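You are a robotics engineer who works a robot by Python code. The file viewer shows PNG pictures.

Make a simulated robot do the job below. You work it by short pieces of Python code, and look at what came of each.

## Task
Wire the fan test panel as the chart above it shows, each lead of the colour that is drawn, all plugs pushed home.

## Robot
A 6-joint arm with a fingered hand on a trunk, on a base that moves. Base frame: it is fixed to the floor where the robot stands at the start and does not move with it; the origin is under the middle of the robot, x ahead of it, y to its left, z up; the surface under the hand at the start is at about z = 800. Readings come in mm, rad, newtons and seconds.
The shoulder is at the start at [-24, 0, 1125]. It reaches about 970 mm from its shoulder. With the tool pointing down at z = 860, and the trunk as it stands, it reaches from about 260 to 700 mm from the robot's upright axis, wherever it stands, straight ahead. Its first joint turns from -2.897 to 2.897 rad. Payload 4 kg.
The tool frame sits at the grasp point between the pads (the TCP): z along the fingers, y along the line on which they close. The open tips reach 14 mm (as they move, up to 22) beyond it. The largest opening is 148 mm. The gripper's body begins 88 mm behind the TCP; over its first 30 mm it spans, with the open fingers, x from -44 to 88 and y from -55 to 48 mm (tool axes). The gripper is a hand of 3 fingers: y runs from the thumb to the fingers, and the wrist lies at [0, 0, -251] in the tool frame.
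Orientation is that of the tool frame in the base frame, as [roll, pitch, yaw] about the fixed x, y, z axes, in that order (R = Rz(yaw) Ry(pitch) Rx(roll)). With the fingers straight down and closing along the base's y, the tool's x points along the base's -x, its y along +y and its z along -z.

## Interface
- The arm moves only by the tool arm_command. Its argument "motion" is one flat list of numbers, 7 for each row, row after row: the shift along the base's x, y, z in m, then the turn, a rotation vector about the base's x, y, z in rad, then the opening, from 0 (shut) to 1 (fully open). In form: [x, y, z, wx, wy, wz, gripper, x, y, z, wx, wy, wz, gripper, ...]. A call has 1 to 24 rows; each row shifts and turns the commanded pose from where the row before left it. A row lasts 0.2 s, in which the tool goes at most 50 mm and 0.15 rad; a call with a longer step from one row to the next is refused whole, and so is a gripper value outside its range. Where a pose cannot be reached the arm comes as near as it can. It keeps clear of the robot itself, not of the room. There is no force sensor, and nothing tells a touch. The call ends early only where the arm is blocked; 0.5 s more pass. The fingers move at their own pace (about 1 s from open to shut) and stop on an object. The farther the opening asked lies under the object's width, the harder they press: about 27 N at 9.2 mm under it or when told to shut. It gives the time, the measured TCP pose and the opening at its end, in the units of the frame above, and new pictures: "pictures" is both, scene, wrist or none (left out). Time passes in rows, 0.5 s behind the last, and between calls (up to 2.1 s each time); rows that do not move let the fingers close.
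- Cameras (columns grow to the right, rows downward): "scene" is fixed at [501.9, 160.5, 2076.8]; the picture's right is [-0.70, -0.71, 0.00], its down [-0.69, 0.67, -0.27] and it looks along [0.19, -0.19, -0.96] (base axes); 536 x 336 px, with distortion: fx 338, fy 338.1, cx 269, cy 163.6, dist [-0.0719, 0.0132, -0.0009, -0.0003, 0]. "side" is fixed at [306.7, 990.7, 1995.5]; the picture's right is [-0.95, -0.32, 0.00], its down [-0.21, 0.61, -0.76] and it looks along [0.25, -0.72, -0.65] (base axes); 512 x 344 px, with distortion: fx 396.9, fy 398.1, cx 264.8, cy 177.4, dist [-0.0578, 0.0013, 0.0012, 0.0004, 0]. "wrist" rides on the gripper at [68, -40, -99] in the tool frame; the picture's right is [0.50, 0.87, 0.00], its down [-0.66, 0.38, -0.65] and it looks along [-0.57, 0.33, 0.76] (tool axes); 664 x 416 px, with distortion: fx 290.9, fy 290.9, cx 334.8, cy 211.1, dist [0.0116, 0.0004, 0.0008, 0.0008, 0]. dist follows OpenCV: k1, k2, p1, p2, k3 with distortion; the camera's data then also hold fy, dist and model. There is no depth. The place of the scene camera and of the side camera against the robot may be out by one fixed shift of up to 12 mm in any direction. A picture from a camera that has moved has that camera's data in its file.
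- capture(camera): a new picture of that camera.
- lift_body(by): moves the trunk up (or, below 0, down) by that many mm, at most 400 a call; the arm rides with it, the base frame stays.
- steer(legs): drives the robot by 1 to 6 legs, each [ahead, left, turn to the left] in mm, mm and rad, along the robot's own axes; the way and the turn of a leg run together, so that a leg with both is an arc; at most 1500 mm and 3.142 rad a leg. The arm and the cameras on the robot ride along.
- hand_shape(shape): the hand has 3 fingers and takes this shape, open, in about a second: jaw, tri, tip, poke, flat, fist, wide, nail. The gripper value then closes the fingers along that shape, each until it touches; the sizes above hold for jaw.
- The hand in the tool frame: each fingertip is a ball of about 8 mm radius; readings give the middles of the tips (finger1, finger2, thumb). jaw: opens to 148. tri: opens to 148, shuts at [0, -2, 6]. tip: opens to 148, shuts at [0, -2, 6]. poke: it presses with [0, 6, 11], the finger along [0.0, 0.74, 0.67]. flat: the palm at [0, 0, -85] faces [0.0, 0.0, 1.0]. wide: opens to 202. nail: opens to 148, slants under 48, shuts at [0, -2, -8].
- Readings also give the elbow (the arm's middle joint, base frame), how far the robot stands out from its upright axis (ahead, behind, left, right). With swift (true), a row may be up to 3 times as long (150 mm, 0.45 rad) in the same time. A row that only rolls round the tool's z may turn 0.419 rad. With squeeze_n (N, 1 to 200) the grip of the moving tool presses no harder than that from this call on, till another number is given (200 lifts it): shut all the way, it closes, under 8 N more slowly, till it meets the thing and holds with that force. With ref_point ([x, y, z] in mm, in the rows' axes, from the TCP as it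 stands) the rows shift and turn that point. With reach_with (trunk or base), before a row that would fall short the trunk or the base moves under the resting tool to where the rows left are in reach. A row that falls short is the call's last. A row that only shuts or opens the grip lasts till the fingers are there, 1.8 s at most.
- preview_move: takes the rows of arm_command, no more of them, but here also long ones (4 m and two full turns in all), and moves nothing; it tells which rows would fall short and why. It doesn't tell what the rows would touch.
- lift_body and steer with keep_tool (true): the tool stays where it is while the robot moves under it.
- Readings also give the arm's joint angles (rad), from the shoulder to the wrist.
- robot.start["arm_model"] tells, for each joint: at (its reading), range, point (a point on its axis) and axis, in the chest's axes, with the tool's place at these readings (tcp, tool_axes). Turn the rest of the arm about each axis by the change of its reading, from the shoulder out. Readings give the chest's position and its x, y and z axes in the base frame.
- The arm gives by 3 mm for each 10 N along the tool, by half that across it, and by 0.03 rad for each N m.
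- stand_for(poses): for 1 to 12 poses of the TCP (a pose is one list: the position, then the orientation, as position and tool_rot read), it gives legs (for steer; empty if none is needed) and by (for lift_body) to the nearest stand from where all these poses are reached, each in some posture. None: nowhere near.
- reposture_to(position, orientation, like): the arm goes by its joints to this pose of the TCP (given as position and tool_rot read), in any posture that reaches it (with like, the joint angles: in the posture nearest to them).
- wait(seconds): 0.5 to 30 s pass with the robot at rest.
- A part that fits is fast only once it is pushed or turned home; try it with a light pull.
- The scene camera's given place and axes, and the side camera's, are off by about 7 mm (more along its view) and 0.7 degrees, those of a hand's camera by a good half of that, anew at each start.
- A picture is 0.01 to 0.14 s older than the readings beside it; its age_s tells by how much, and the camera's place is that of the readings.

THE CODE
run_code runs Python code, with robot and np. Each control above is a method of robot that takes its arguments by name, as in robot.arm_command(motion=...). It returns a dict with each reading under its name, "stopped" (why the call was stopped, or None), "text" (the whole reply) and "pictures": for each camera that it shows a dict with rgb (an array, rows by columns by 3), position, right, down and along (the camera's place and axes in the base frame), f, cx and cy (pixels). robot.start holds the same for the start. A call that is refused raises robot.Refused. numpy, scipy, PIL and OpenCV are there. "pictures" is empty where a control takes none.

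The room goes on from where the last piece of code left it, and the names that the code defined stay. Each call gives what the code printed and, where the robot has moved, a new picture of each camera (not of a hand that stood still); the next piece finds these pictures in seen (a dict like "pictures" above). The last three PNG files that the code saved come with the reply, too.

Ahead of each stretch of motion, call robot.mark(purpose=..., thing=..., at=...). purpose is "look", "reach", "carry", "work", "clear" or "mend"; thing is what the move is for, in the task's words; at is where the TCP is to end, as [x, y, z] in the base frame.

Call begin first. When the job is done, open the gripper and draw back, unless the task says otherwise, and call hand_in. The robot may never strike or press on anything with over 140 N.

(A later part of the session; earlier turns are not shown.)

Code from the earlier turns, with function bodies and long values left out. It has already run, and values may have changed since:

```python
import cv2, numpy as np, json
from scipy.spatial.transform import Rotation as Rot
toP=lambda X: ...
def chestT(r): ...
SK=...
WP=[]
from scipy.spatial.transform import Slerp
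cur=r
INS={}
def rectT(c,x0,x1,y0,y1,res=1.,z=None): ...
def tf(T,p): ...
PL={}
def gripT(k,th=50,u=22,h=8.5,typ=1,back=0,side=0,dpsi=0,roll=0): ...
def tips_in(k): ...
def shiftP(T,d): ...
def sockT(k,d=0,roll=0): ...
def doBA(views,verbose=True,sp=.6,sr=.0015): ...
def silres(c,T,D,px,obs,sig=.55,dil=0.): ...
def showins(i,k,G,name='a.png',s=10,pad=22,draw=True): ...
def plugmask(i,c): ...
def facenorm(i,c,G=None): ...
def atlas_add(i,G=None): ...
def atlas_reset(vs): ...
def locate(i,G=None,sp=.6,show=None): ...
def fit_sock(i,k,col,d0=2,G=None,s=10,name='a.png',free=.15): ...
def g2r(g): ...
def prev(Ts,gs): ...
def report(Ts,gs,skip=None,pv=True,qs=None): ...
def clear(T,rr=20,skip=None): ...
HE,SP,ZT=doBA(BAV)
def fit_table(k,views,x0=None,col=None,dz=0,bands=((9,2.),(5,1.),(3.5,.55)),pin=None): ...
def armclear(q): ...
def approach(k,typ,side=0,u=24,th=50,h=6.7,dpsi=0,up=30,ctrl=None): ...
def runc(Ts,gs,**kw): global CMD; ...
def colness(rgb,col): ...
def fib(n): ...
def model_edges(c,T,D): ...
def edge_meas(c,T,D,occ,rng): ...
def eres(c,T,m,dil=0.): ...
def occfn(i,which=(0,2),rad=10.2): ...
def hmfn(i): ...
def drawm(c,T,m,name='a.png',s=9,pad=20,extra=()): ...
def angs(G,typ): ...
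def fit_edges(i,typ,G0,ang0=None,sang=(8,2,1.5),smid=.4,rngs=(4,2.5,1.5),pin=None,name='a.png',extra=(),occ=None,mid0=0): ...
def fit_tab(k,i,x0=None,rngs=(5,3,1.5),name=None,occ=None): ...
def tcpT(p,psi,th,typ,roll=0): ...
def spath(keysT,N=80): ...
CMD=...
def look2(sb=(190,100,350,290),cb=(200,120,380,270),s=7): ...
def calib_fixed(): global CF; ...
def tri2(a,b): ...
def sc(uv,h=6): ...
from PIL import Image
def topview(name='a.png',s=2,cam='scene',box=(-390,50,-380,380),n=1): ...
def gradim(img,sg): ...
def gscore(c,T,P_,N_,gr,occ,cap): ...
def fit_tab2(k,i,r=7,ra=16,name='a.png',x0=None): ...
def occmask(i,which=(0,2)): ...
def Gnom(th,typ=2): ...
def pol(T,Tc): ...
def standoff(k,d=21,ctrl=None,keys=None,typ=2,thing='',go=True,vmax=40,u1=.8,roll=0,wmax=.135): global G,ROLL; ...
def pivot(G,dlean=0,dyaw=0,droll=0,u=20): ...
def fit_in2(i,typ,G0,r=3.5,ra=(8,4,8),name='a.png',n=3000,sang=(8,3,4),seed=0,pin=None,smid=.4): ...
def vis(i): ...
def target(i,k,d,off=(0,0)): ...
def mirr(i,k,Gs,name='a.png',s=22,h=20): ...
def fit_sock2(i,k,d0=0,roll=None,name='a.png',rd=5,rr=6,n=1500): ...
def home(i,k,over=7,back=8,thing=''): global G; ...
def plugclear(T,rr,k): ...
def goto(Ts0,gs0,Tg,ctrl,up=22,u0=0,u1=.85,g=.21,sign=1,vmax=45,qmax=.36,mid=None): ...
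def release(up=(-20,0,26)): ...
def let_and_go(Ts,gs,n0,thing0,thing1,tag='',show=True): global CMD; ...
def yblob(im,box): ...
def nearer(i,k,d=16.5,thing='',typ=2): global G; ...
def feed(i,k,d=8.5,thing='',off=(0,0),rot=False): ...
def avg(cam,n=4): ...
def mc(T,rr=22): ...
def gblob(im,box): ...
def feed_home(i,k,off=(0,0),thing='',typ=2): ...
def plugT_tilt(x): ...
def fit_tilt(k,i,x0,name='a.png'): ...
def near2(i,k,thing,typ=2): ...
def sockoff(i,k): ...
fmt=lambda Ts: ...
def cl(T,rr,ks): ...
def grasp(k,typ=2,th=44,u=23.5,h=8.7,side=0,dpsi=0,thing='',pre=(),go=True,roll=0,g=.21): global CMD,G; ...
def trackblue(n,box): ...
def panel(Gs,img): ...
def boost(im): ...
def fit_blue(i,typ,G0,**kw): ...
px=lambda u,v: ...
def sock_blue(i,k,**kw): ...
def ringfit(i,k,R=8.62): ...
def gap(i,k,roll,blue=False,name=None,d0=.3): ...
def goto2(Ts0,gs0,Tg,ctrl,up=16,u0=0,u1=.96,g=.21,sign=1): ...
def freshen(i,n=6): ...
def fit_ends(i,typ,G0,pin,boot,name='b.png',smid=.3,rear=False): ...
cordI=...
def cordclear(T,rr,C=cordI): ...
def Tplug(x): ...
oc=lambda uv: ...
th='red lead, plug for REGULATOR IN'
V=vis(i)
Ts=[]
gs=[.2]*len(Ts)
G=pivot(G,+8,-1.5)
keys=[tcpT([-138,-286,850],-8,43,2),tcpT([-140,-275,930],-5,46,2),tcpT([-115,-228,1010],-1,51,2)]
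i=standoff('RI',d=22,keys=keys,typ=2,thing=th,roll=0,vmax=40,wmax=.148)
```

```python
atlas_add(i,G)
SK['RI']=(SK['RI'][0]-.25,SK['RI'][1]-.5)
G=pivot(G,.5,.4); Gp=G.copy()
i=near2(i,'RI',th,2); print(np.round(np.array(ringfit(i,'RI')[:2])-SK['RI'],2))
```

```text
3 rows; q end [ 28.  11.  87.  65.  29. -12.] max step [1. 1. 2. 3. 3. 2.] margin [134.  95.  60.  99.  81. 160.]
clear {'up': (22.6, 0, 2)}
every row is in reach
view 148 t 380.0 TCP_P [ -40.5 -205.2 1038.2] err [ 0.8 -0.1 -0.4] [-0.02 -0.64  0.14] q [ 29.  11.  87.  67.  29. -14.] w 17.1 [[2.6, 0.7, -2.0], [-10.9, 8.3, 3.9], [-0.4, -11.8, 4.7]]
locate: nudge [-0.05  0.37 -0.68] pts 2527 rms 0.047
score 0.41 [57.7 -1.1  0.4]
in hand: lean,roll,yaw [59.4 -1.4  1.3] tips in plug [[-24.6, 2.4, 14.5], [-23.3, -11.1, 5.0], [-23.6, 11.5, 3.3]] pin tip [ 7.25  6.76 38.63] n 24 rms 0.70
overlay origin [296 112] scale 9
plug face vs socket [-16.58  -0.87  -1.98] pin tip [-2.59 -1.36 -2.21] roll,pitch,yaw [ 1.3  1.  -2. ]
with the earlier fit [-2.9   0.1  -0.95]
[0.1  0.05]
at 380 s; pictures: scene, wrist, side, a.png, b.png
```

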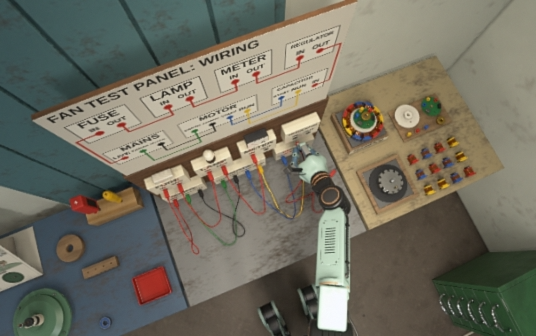

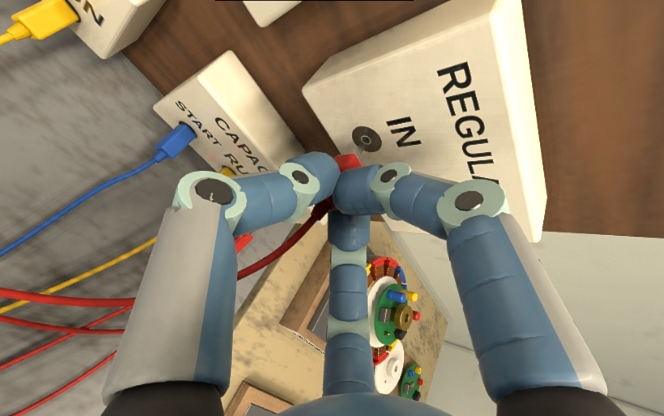

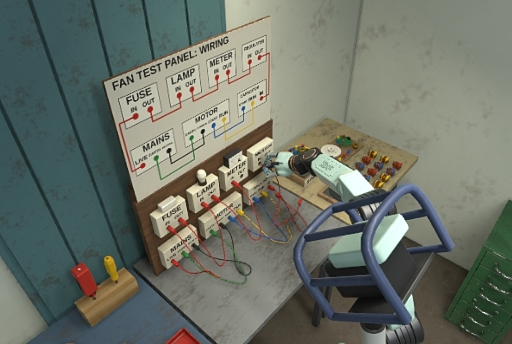

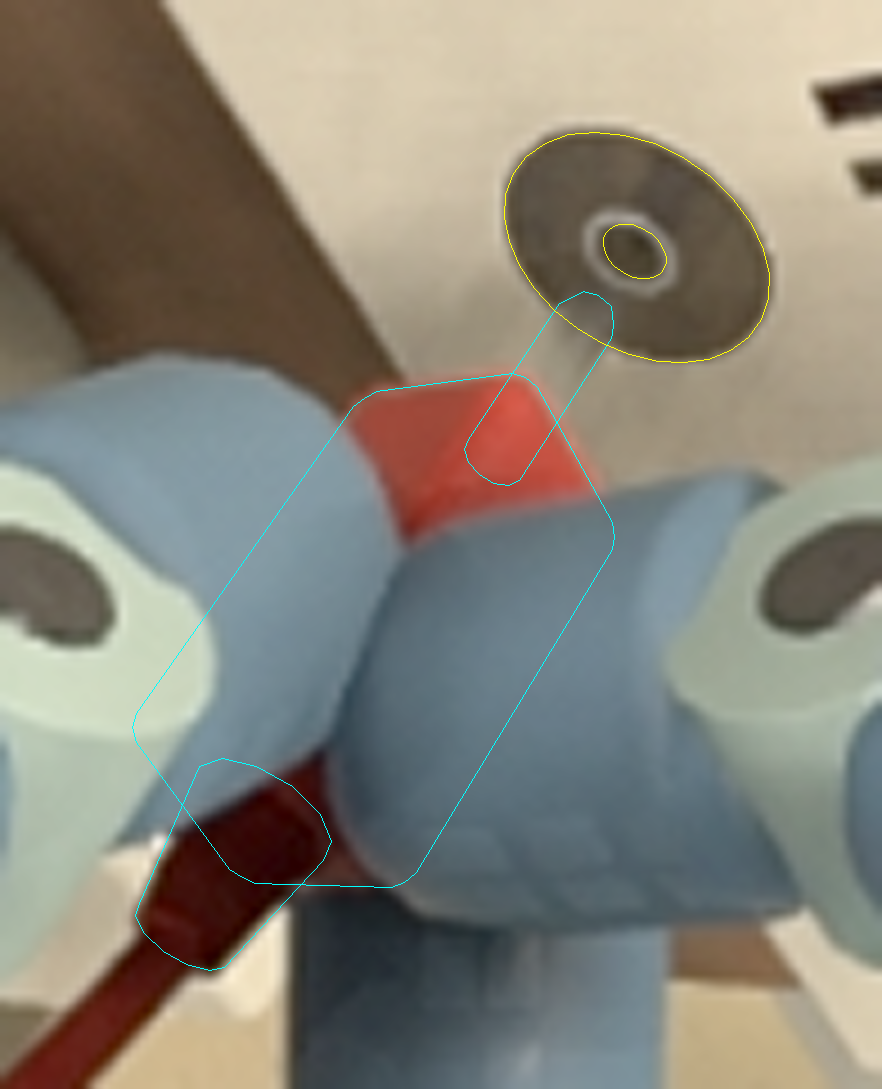

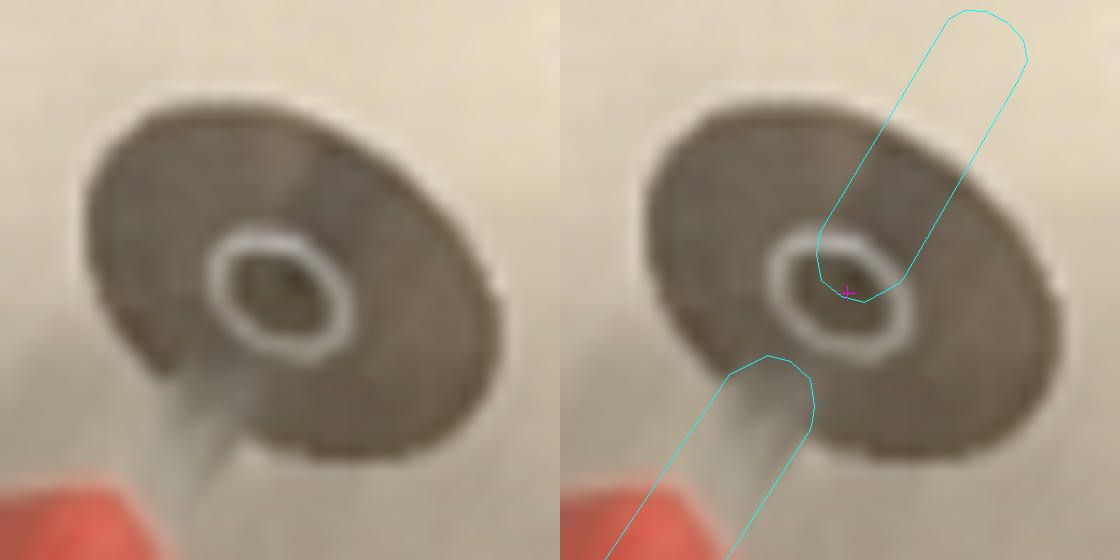

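```python
freshen(i,8); Gn=G.copy()
for sd_,g0 in ((0,Gp),(1,Gn)):
    G2=fit_in2(i,2,g0,r=1.2,ra=(3,3,3),name=None,n=1500,seed=sd_); E=np.linalg.inv(sockT('RI'))@vis(i)@G2; print(np.round(tf(E,[14,0,0]),2))
showins(i,'RI',Gp,s=9,pad=14); mirr(i,'RI',[Gp,Gn],name='b.png',s=18)
```

```text
score 0.40 [58.5 -0.4  0.8]
in hand: lean,roll,yaw [59.7 -1.7  1.5] tips in plug [[-24.7, 2.4, 14.4], [-23.2, -11.2, 5.0], [-23.6, 11.4, 3.1]] pin tip [ 7.16  6.78 38.63] n 25 rms 0.70
[-2.63 -1.42 -2.27]
score 0.42 [60.2 -3.5  2.8]
in hand: lean,roll,yaw [59.7 -1.7  1.5] tips in plug [[-24.7, 2.4, 14.4], [-23.2, -11.2, 5.0], [-23.6, 11.4, 3.1]] pin tip [ 7.16  6.78 38.62] n 25 rms 0.72
[-2.65 -1.42 -2.26]
overlay origin [296 112] scale 9
plug face vs socket [-16.9    0.07  -1.08] pin tip [-2.9   0.1  -0.95] roll,pitch,yaw [-0.  -0.5  0.1]
at 380 s; pictures: a.png, b.png
```

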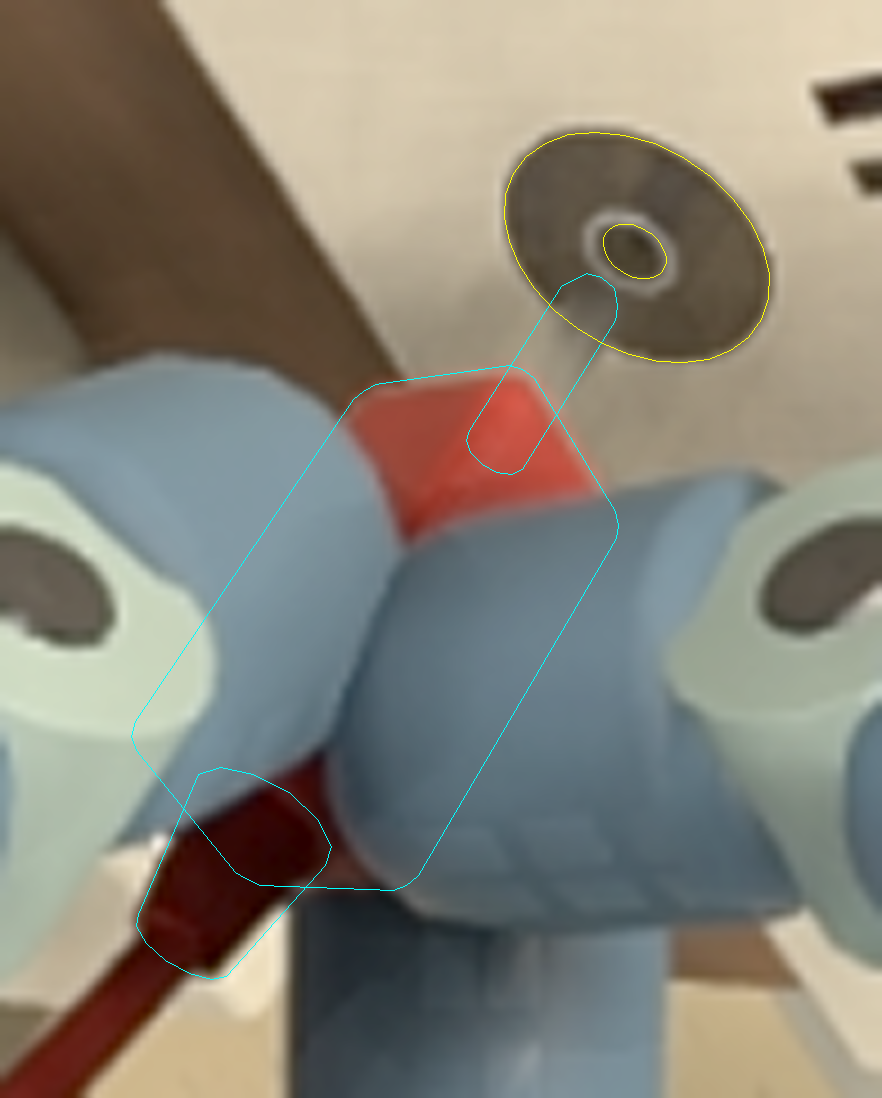

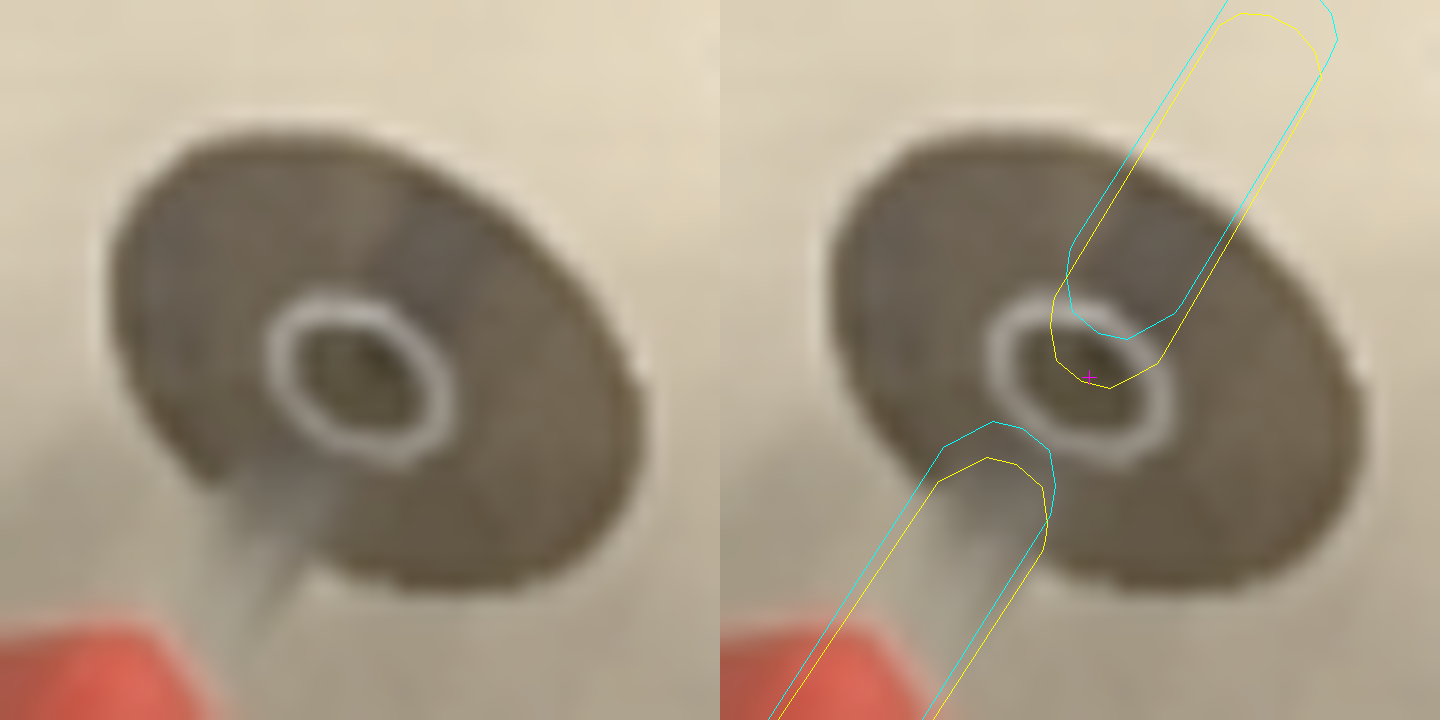

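```python
def midT(A,B):
    T=np.eye(4); T[:3,3]=(A[:3,3]+B[:3,3])/2; T[:3,:3]=Slerp([0,1],Rot.from_matrix([A[:3,:3],B[:3,:3]]))(.5).as_matrix(); return T
G=midT(Gp,Gn)
i=feed_home(i,'RI',(.1,0),th,2)
if WP[i]['tag'].startswith('home'): gap(i,'RI',0,False,'b.png')
```

```text
4 rows; q end [ 28.  12.  85.  63.  29. -10.] max step [0. 0. 1. 3. 0. 3.] margin [136.  95.  60.  99.  86. 161.]
clear {'up': (14.3, 0, 3)}
every row is in reach
view 149 t 381.2 TCP_P [ -33.3 -204.5 1039.6] err [-0.2 -0.1 -0.6] [-0.11 -0.54  0.25] q [ 28.  12.  85.  65.  28. -12.] w 17.6 [[1.0, 1.6, -1.4], [-10.9, 8.3, 3.9], [-0.4, -11.8, 4.7]]
locate: nudge [ 0.23  0.57 -0.31] pts 2213 rms 0.065
overlay origin [296 123] scale 9
plug face vs socket [-9.27  0.53  0.23] pin tip [4.72 0.32 0.16] roll,pitch,yaw [ 0.5  0.3 -0.8]
score 0.44 [56.  -0.4 -0.8]
in hand: lean,roll,yaw [58.6  2.8  1. ] tips in plug [[-24.1, 0.0, 13.9], [-23.0, -11.2, 4.6], [-23.2, 11.4, 4.5]] pin tip [ 7.26  6.82 38.35] n 24 rms 0.69
lag -0.8 face now [-9.3 -0.1 -0.3]
7 rows; q end [28. 13. 83. 62. 28. -8.] max step [0. 1. 2. 3. 0. 3.] margin [136.  97.  63. 102.  86. 164.]
clear {'up': (-1.4, 0, 2), 'board': (34.6, 0, 2)}
every row is in reach
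view 150 t 383.1 TCP_P [ -23.3 -204.7 1039.8] err [ 2.5 -0.3 -0.3] [-0.05 -0.67  0.19] q [ 28.  14.  84.  64.  28. -10.] w 17.8 [[1.0, 1.6, -1.4], [-10.9, 8.3, 3.9], [-0.1, -11.9, 3.1]]
locate: nudge [-0.1   0.47 -0.55] pts 1637 rms 0.080
by the hand [0.4 0.3 0.3]
plug in RI gap -0.24 off 0.15 -0.18 roll 0.5 pitch -0.5 yaw -0.8 n 19 rms 0.69
overlay origin [289 123] scale 9
RI view 150 ring off [0.15 0.2 ] n 25 sd 0.11 -> plug in RI gap -0.07 off 0.13 -0.18 roll 0.5 pitch -0.4 yaw -0.9 n 19 rms 0.71
overlay origin [289 123] scale 9
at 383 s; pictures: scene, wrist, side, a.png, b.png
```

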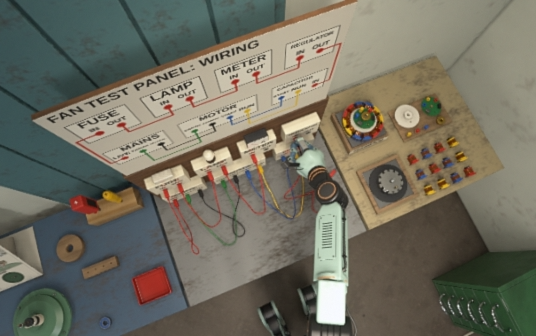

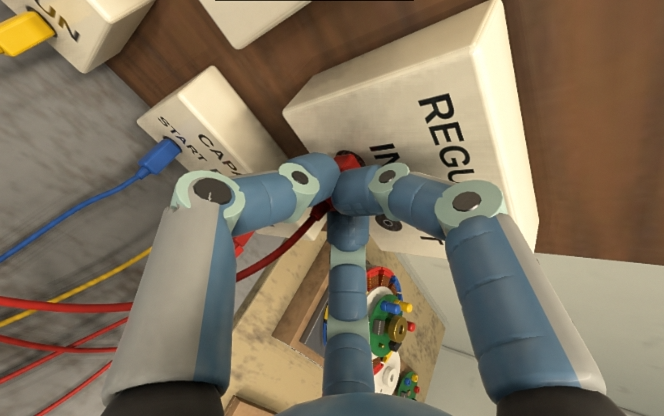

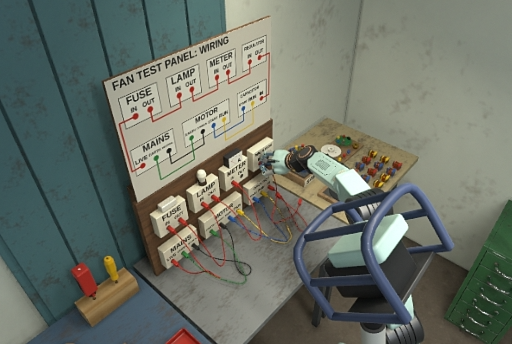

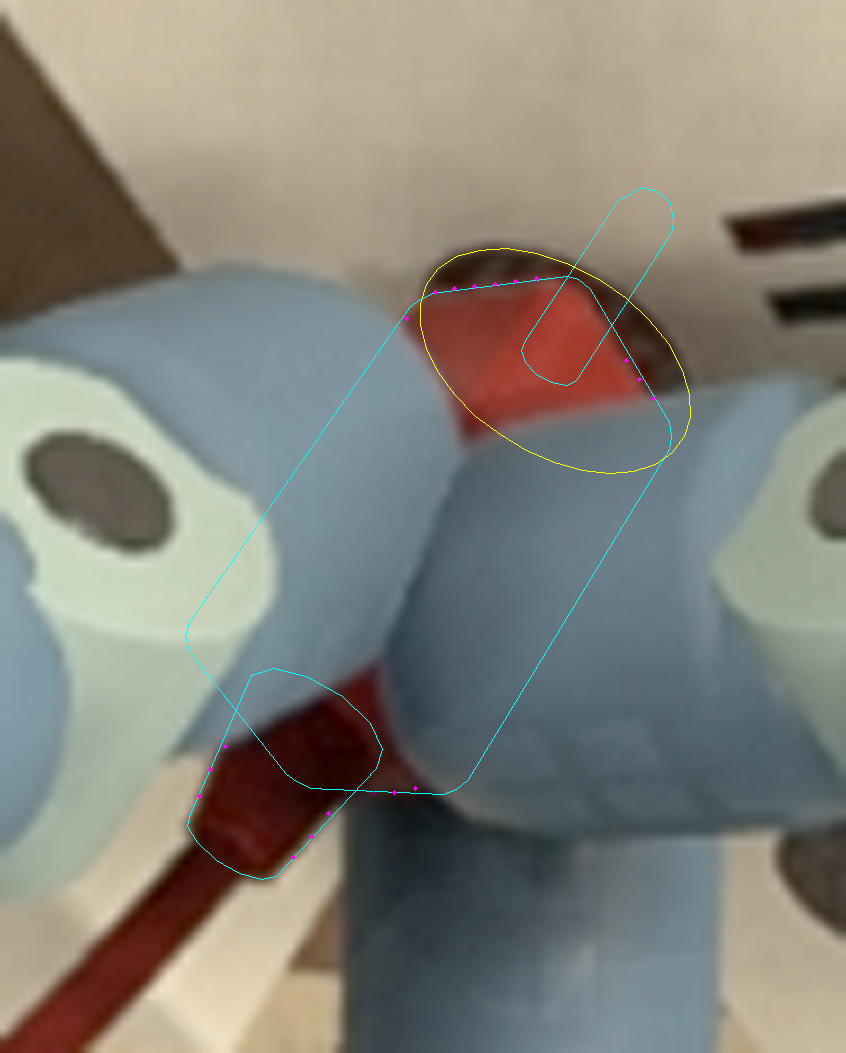

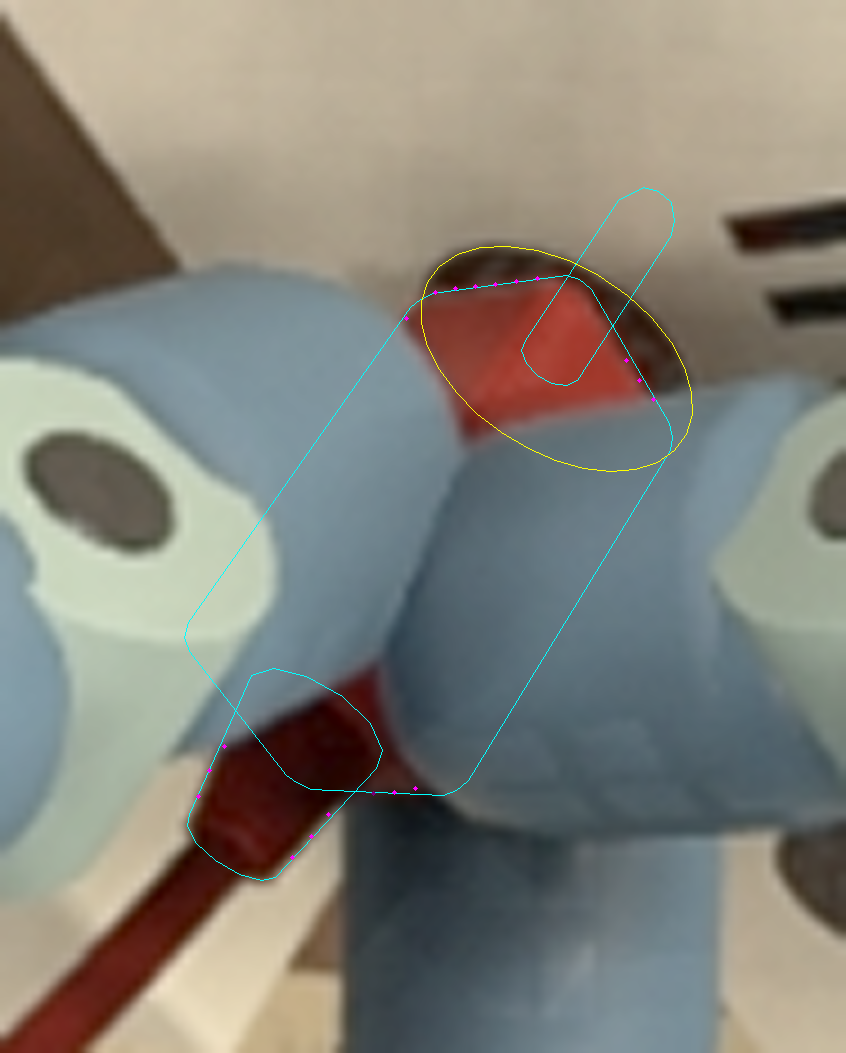

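```python
INS['RI']='R'
topview('a.png',s=3,n=6,box=(-330,30,-380,-60))
im=np.mean([robot.capture(camera='side')['pictures']['side']['rgb'].astype(float) for _ in range(8)],0).astype(np.uint8)
Image.fromarray(im[140:260,225:335]).resize((990,1080),Image.BICUBIC).save('b.png')
topview('c.png',s=3,n=6,cam='side',box=(-330,30,-380,-60))
```

```text
at 383 s; pictures: a.png, b.png, c.png
```

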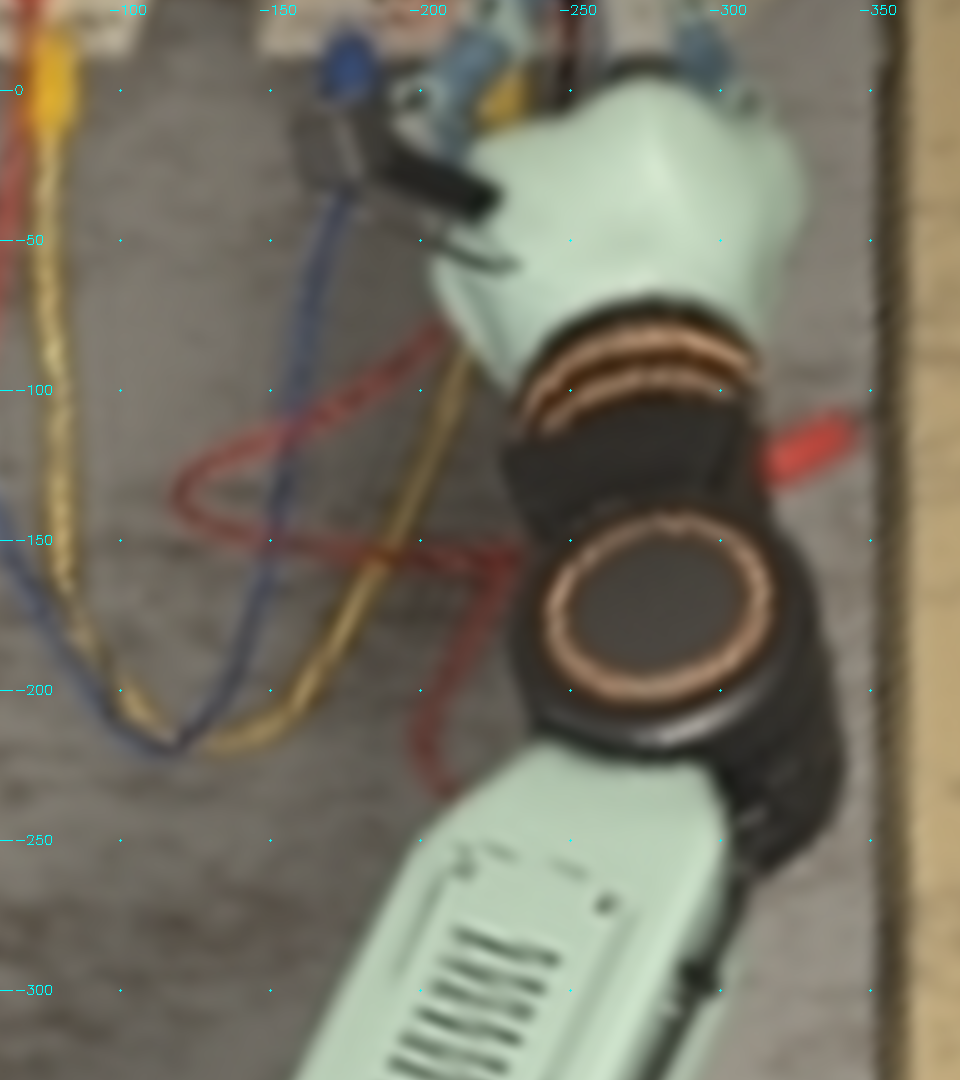

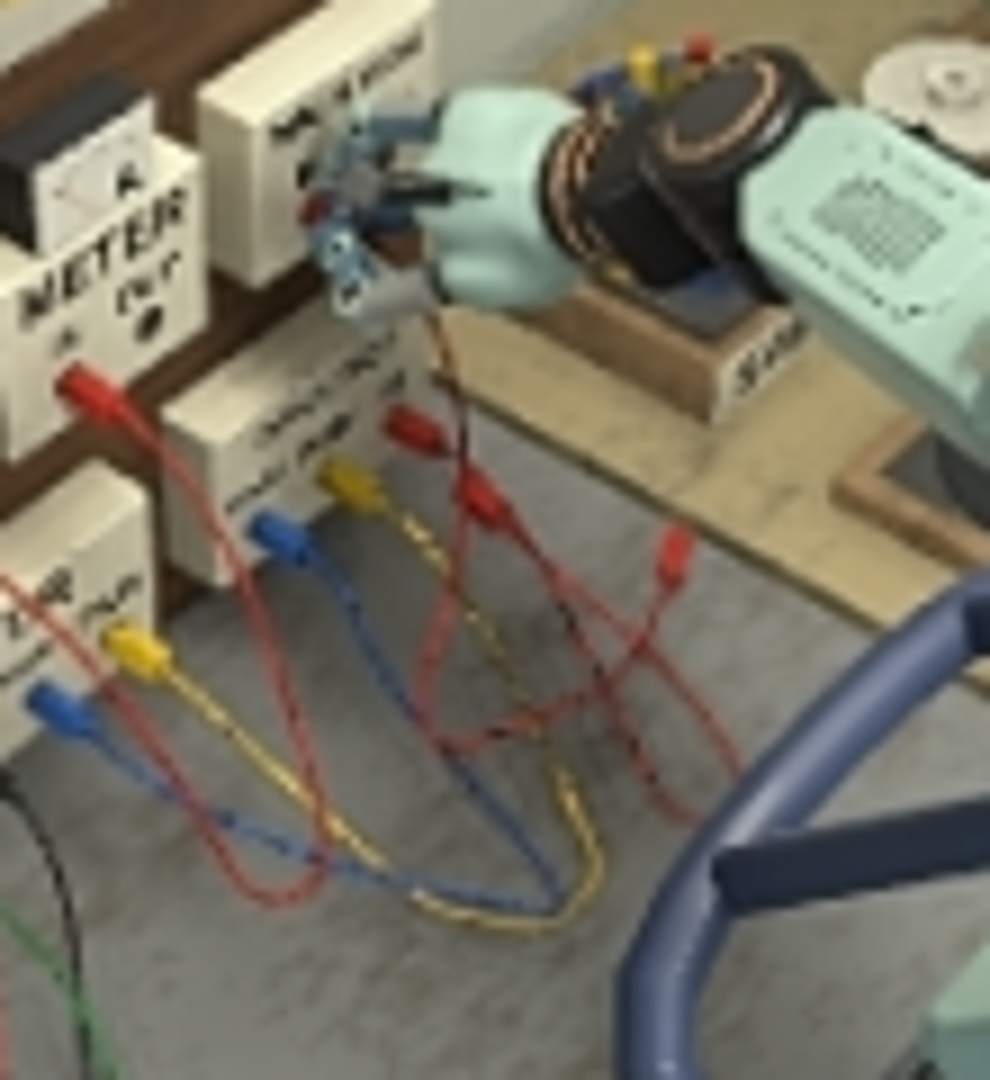

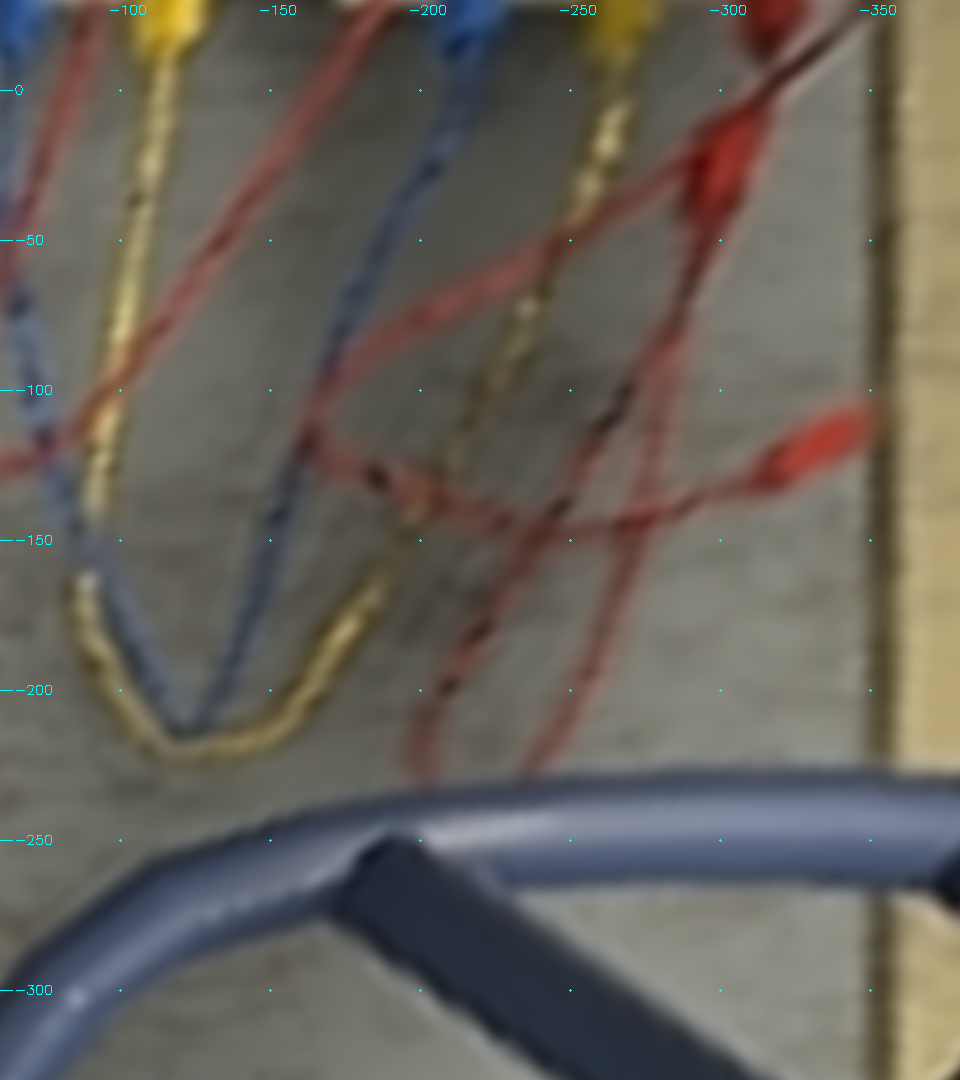

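```python
PL['R1a']=np.array([-112.,-343.,-62.])
Tc=chestT(cur)
for t in (36,40,43):
    for dpsi in (0,6,12):
        T=gripT('R1a',th=t,u=24,h=8.7,typ=2,dpsi=dpsi); print(t,dpsi,pol(T,Tc),pol(shiftP(T,[0,0,32]),Tc),mc(T),cordclear(T,22))
Ts0,gs0=release()
Tg=gripT('R1a',th=38,u=23.5,h=26,typ=2,back=4,dpsi=8)
Ts,gs=goto2(Ts0,gs0,Tg,[[-130,-260,1110],[-150,-335,1000]],g=.21,u1=.9)
print(fmt(Ts)); print([pol(T,Tc) for T in Ts]); report(Ts,gs)
cordR=np.array([[-36,-206,1028],[-60,-204,1022],[-80,-200,1005],[-95,-195,980],[-102,-187,950],[-106,-176,920],[-112,-160,890],[-120,-140,865],[-135,-125,845],[-150,-150,835],[-153,-200,828],[-150,-240,818]],float)
print([cordclear(T,23,cordR)[0] for T in Ts])
```

```text
36 0 32/-35/127 35/-31/122 ('right', (44.6, 2)) (3.8, 24, 6)
36 6 27/-31/118 31/-27/114 ('right', (46.0, 2)) (3.9, 24, 6)
36 12 23/-25/107 26/-21/103 ('right', (47.8, 2)) (6.7, 24, 6)
40 0 29/-46/138 32/-41/132 ('cI', (46.6, 34)) (2.4, 24, 6)
40 6 24/-44/131 27/-38/125 ('right', (48.5, 2)) (3.4, 24, 6)
40 12 19/-40/122 22/-33/114 ('right', (50.0, 2)) (4.2, 24, 7)
43 0 28/-55/147 31/-49/141 ('cI', (46.8, 34)) (2.0, 24, 6)
43 6 22/-56/143 25/-48/135 ('right', (50.4, 2)) (3.4, 24, 6)
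43 12 17/-55/137 19/-44/126 ('right', (51.8, 2)) (2.6, 24, 7)
[[-26, -204, 1040], [-32, -204, 1041], [-52, -204, 1067], [-71, -219, 1075], [-93, -241, 1075], [-108, -259, 1066], [-119, -275, 1051], [-127, -290, 1030], [-133, -305, 999], [-134, -317, 959], [-131, -323, 917], [-126, -324, 875], [-122, -323, 854], [-122, -323, 844], [-122, -323, 838]]
['28/62/-8', '29/63/-9', '31/60/-6', '31/55/1', '30/44/16', '30/32/31', '29/20/48', '29/7/64', '28/-6/83', '27/-19/100', '27/-28/112', '27/-31/116', '27/-31/116', '26/-33/118', '25/-34/119']
15 rows; q end [ 24.  24.  89. -34.  25. 119.] max step [ 2.  4.  1. 14.  2. 18.] margin [132.  89.  57. 101.  84.  53.]
clear {'table': (20.7, 10, 14), 'up': (6.9, 0, 0), 'RI': (-4.4, 10, 0)}
every row is in reach
[9.7, 8.4, 27.7, 33.1, 45.3, 55.9, 60.1, 61.2, 58.2, 56.2, 36.0, 35.1, 38.9, 40.9, 42.7]
at 383 s; pictures: scene, wrist, side
```

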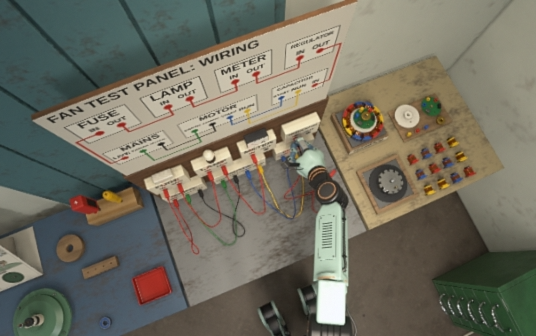

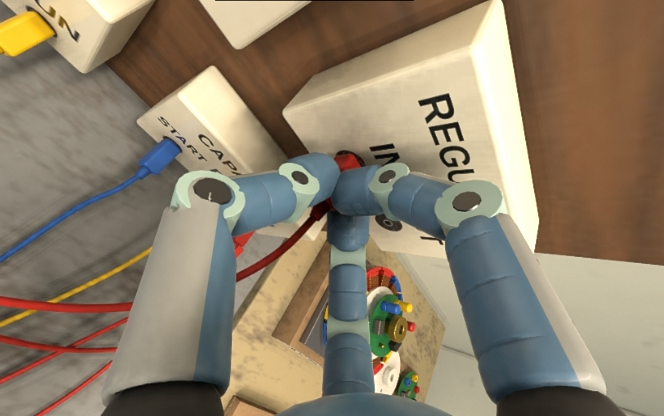

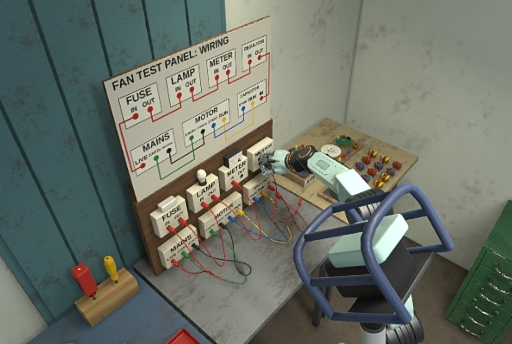

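```python
import inspect
print(PL['R1a'],PL['R2a'],SK['MO'],SK['RO'],SK['RI'],SK['MI'])
print(fmt(cur()) if callable(cur) else cur)
```

```text
[-112. -343.  -62.] [ -13.47209134 -300.38063179  -10.4239428 ] (np.float64(-104.0765790993737), np.float64(1028.2451300422535)) (np.float64(-253.85001435103473), np.float64(1028.2451300422535)) (np.float64(-206.21085849654636), np.float64(1027.7451300422535)) (np.float64(-55.96548886787925), np.float64(1028.2451300422535))
{'stopped': None, 'text': "t: 383.1\nposition: [697.4, -157.8, 1039.6]\ntool_rot: [2.452, -0.831, 0.438]\ngrip_width: 17.8\nshape: jaw\nfingertips: [[1.0, 1.6, -1.4], [-10.9, 8.3, 3.9], [-0.1, -11.9, 3.1]]\njoint angles: [0.482, 0.236, 0.0, 1.463, 1.122, 0.492, -0.18]\nelbow: [283.0, 190.2, 1244.6]\njoints allow a turn about the tool's z of: [3.142, -2.793]\ntrunk travel left (down, up): [-78.0, 239.0]\nrobot x, y, heading: [161.7, 304.8, -0.388]\nstands out: [686.0, 316.0, 332.0, 278.0]\nchest position: [105.7, 325.0, 931.4]\nchest axes: [[0.9022, -0.3676, -0.2256], [0.3774, 0.9261, 0.0002], [0.2089, -0.0853, 0.9742]]", 't': 383.1, 'position': [697.4, -157.8, 1039.6], 'tool_rot': [2.452, -0.831, 0.438], 'grip_width': 17.8, 'shape': 'jaw', 'fingertips': [[1.0, 1.6, -1.4], [-10.9, 8.3, 3.9], [-0.1, -11.9, 3.1]], 'joint angles': [0.482, 0.236, 0.0, 1.463, 1.122, 0.492, -0.18], 'elbow': [283.0, 190.2, 1244.6], "joints allow a turn about the tool's z of": [3.142, -2.793], 'trunk travel left (down, up)': [-78.0, 239.0], 'robot x, y, heading': [161.7, 304.8, -0.388], 'stands out': [686.0, 316.0, 332.0, 278.0], 'chest position': [105.7, 325.0, 931.4], 'chest axes': [[0.9022, -0.3676, -0.2256], [0.3774, 0.9261, 0.0002], [0.2089, -0.0853, 0.9742]], 'pictures': {}}
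at 383 s; pictures: none, as the robot has not moved
```

```python
Ts0,gs0=release()
Tg=gripT('R1a',th=41,u=23.5,h=26,typ=2,back=4,dpsi=4)
Ts,gs=goto2(Ts0,gs0,Tg,[[-130,-260,1110],[-150,-335,1000]],g=.21,u1=.9)
print(len(Ts))
print(report(Ts,gs))
for T in Ts: print(np.round(toP(T[:3,3])),cordclear(T,23,cordR),cordclear(T,23,cordI))
from PIL import Image
for c in ('scene','side','wrist'):
    p=robot.capture(camera=c)['pictures'][c]
    Image.fromarray(p['rgb']).resize((p['rgb'].shape[1]*2,p['rgb'].shape[0]*2),Image.LANCZOS).save(c+'.png')
```

```text
15
15 rows; q end [ 23.  24.  90. -46.  27. 134.] max step [ 2.  5.  1. 15.  2. 20.] margin [132.  89.  56. 101.  84.  38.]
clear {'table': (20.7, 10, 14), 'up': (6.9, 0, 0), 'RI': (-4.4, 10, 0)}
every row is in reach
True
[ -26. -204. 1040.] (9.7, 10, 0) (154.2, 12, 0)
[ -32. -204. 1041.] (8.4, 10, 0) (155.4, 11, 0)
[ -52. -204. 1067.] (27.7, 10, 0) (182.1, 10, 0)
[ -71. -219. 1075.] (33.3, 20, 1) (190.1, 10, 1)
[ -93. -240. 1075.] (45.2, 20, 1) (193.7, 10, 1)
[-108. -258. 1067.] (55.3, 20, 1) (190.3, 20, 1)
[-118. -274. 1053.] (59.3, 22, 2) (178.5, 20, 1)
[-127. -288. 1032.] (59.6, 23, 2) (161.1, 20, 2)
[-132. -303. 1004.] (55.1, 24, 2) (137.2, 20, 2)
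[-134. -315.  964.] (53.2, 24, 3) (106.4, 21, 3)
[-132. -322.  920.] (34.6, 34, 2) (70.3, 22, 3)
[-126. -324.  876.] (33.1, 34, 2) (35.6, 23, 5)
[-123. -323.  855.] (34.3, 35, 3) (17.9, 24, 5)
[-123. -323.  844.] (37.0, 35, 3) (10.9, 24, 6)
[-123. -323.  839.] (39.2, 35, 3) (6.6, 24, 6)
at 383 s; pictures: scene, wrist, side, scene.png, side.png, wrist.png
```

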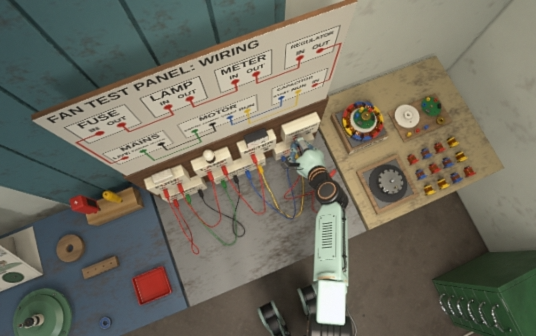

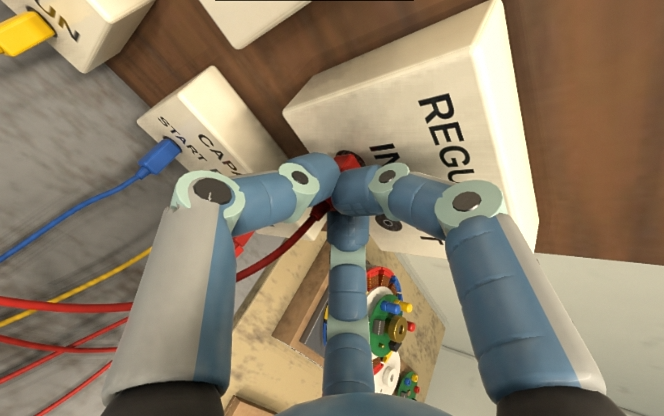

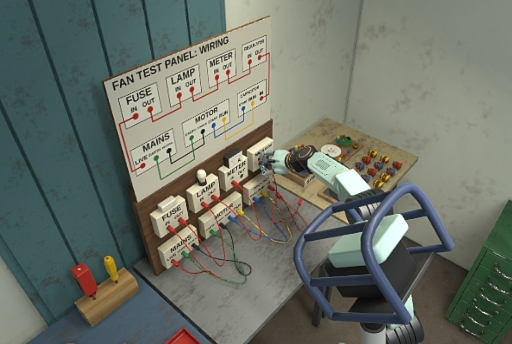

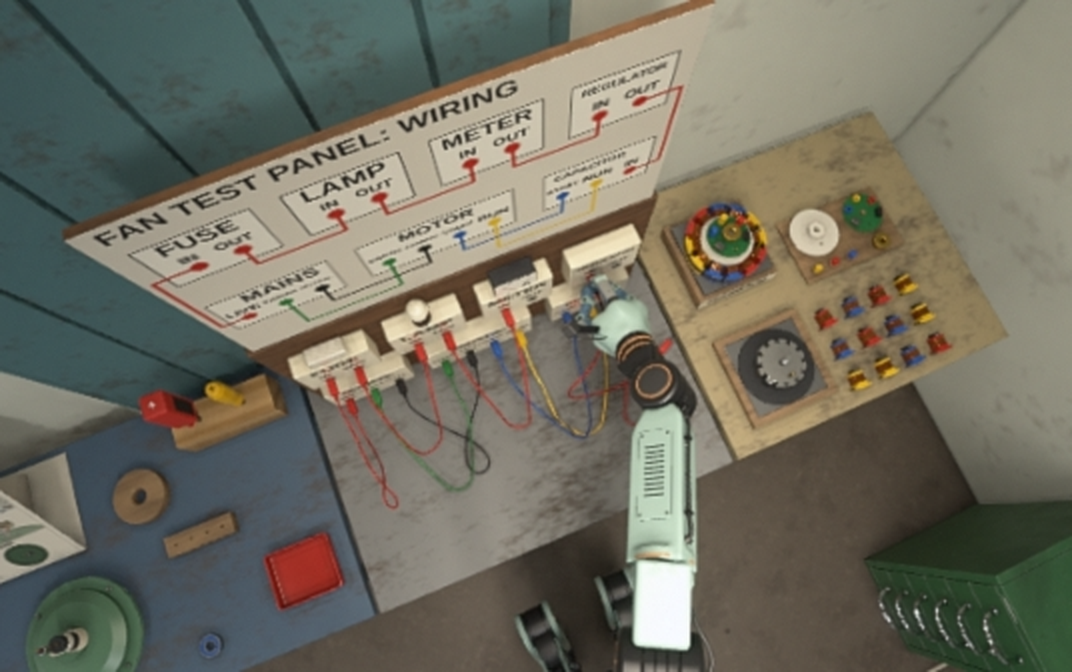

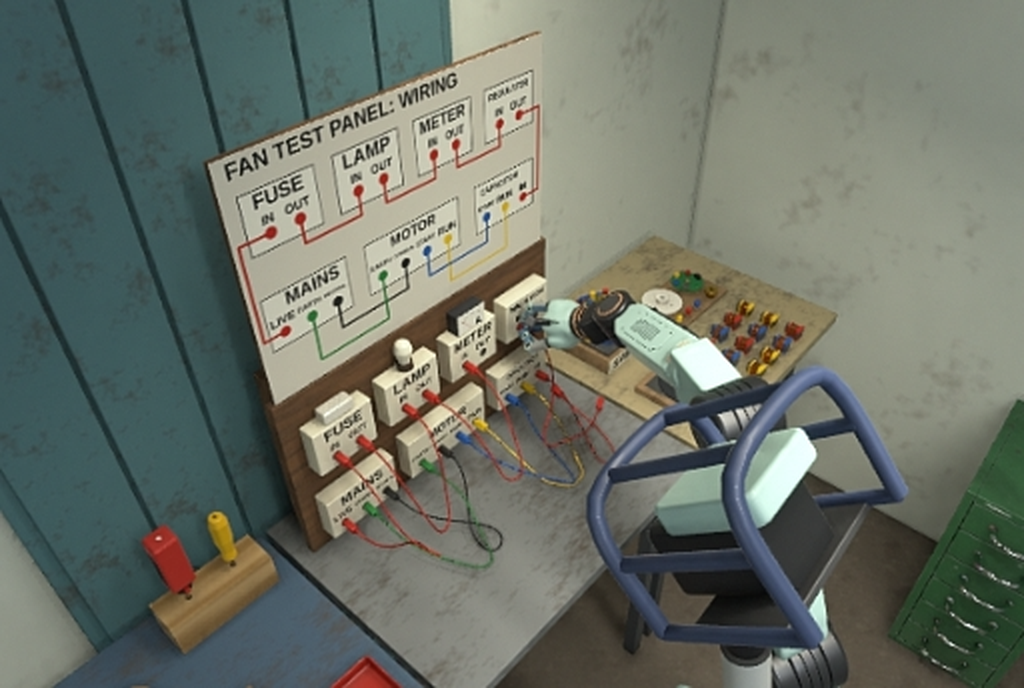

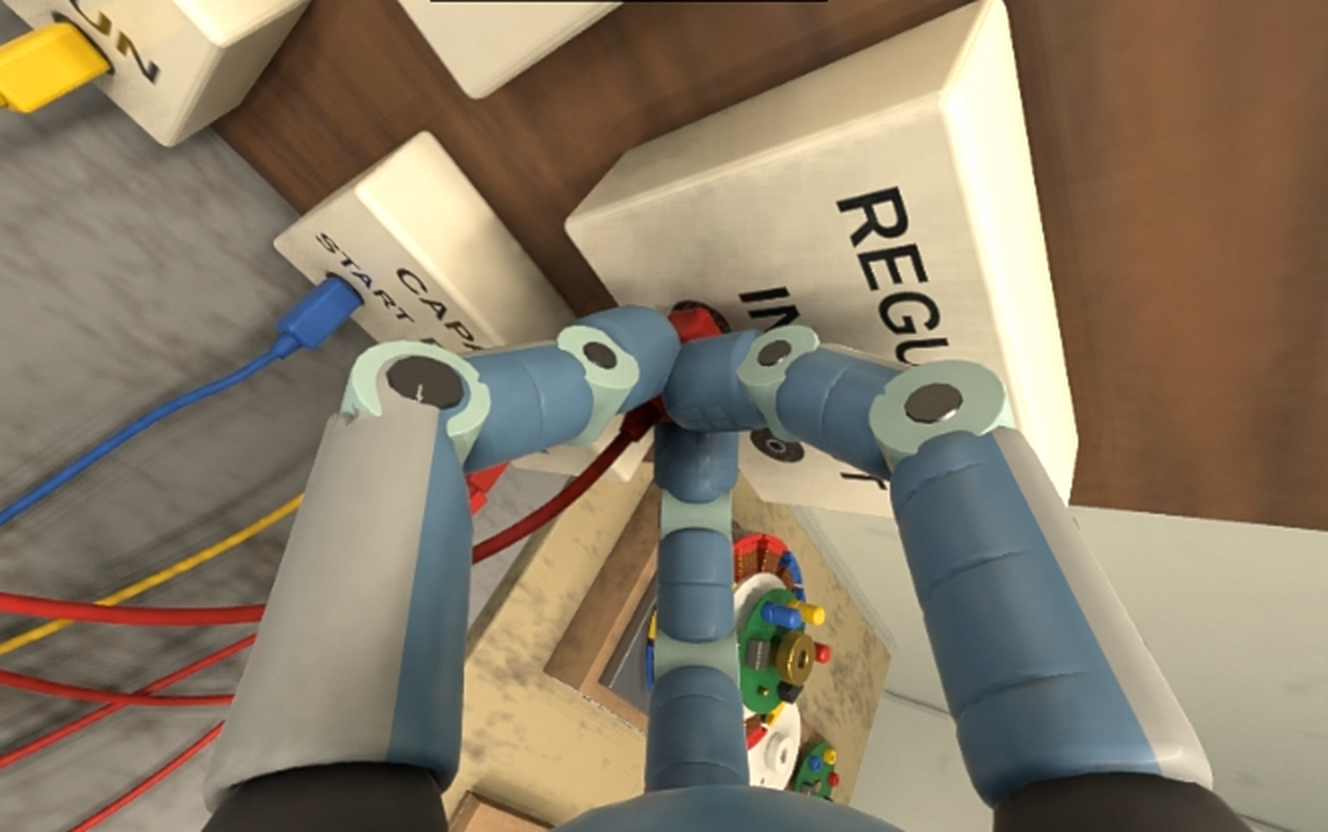

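```python
r=let_and_go(Ts,gs,3,'red plug in REGULATOR IN','red lead, plug for METER OUT','over R1a'); j,i=r
locate(j); print(gap(j,'RI',0)); locate(i); print(fit_tab2('R1a',i,8,16)); print(PL['R1a'])
```

```text
after letting go {'table': (19.7, 10, 12), 'up': (28.1, 0, 0), 'RI': (20.6, 10, 0)}
15 rows; q end [ 23.  24.  90. -46.  27. 134.] max step [ 2.  5.  1. 15.  2. 20.] margin [132.  89.  56. 101.  84.  38.]
clear {'table': (20.7, 10, 14), 'up': (6.9, 0, 0), 'RI': (-4.4, 10, 0)}
every row is in reach
view 151 t 384.6 TCP_P [ -50.6 -204.5 1066.8] err [ 1.3 -0.1 -0.3] [-0.06 -0.58  0.21] q [30.  9. 86. 62. 31. -8.] w 31.7 [[19.7, 9.5, 5.1], [-19.1, 12.3, 4.7], [-0.2, -23.0, 4.7]]
view 152 t 387.4 TCP_P [-121.5 -322.   838.9] err [1.  0.5 0.2] [-0.33 -0.13  0.  ] q [ 23.  24.  90. -47.  27. 135.] w 32.2 [[20.1, 11.1, 5.9], [-19.7, 12.3, 5.2], [0.7, -22.5, 6.2]]
locate: nudge [-0.63  0.4  -0.34] pts 2060 rms 0.070
RI view 151 ring off [0.01 0.03] n 20 sd 0.05 -> plug in RI gap 0.35 off 0.36 -0.19 roll -4.3 pitch -1.5 yaw 0.3 n 37 rms 0.71
None
few face points
score 0.50 [-115.  -342.1  -58. ]
R1a [-114.9 -342.4  -60.6] n 50 rms 0.67
overlay origin [253 110] scale 7
[-114.86848812 -342.44754354  -60.6046898 ]
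[-114.86848812 -342.44754354  -60.6046898 ]
at 387 s; pictures: scene, wrist, side, a.png
```

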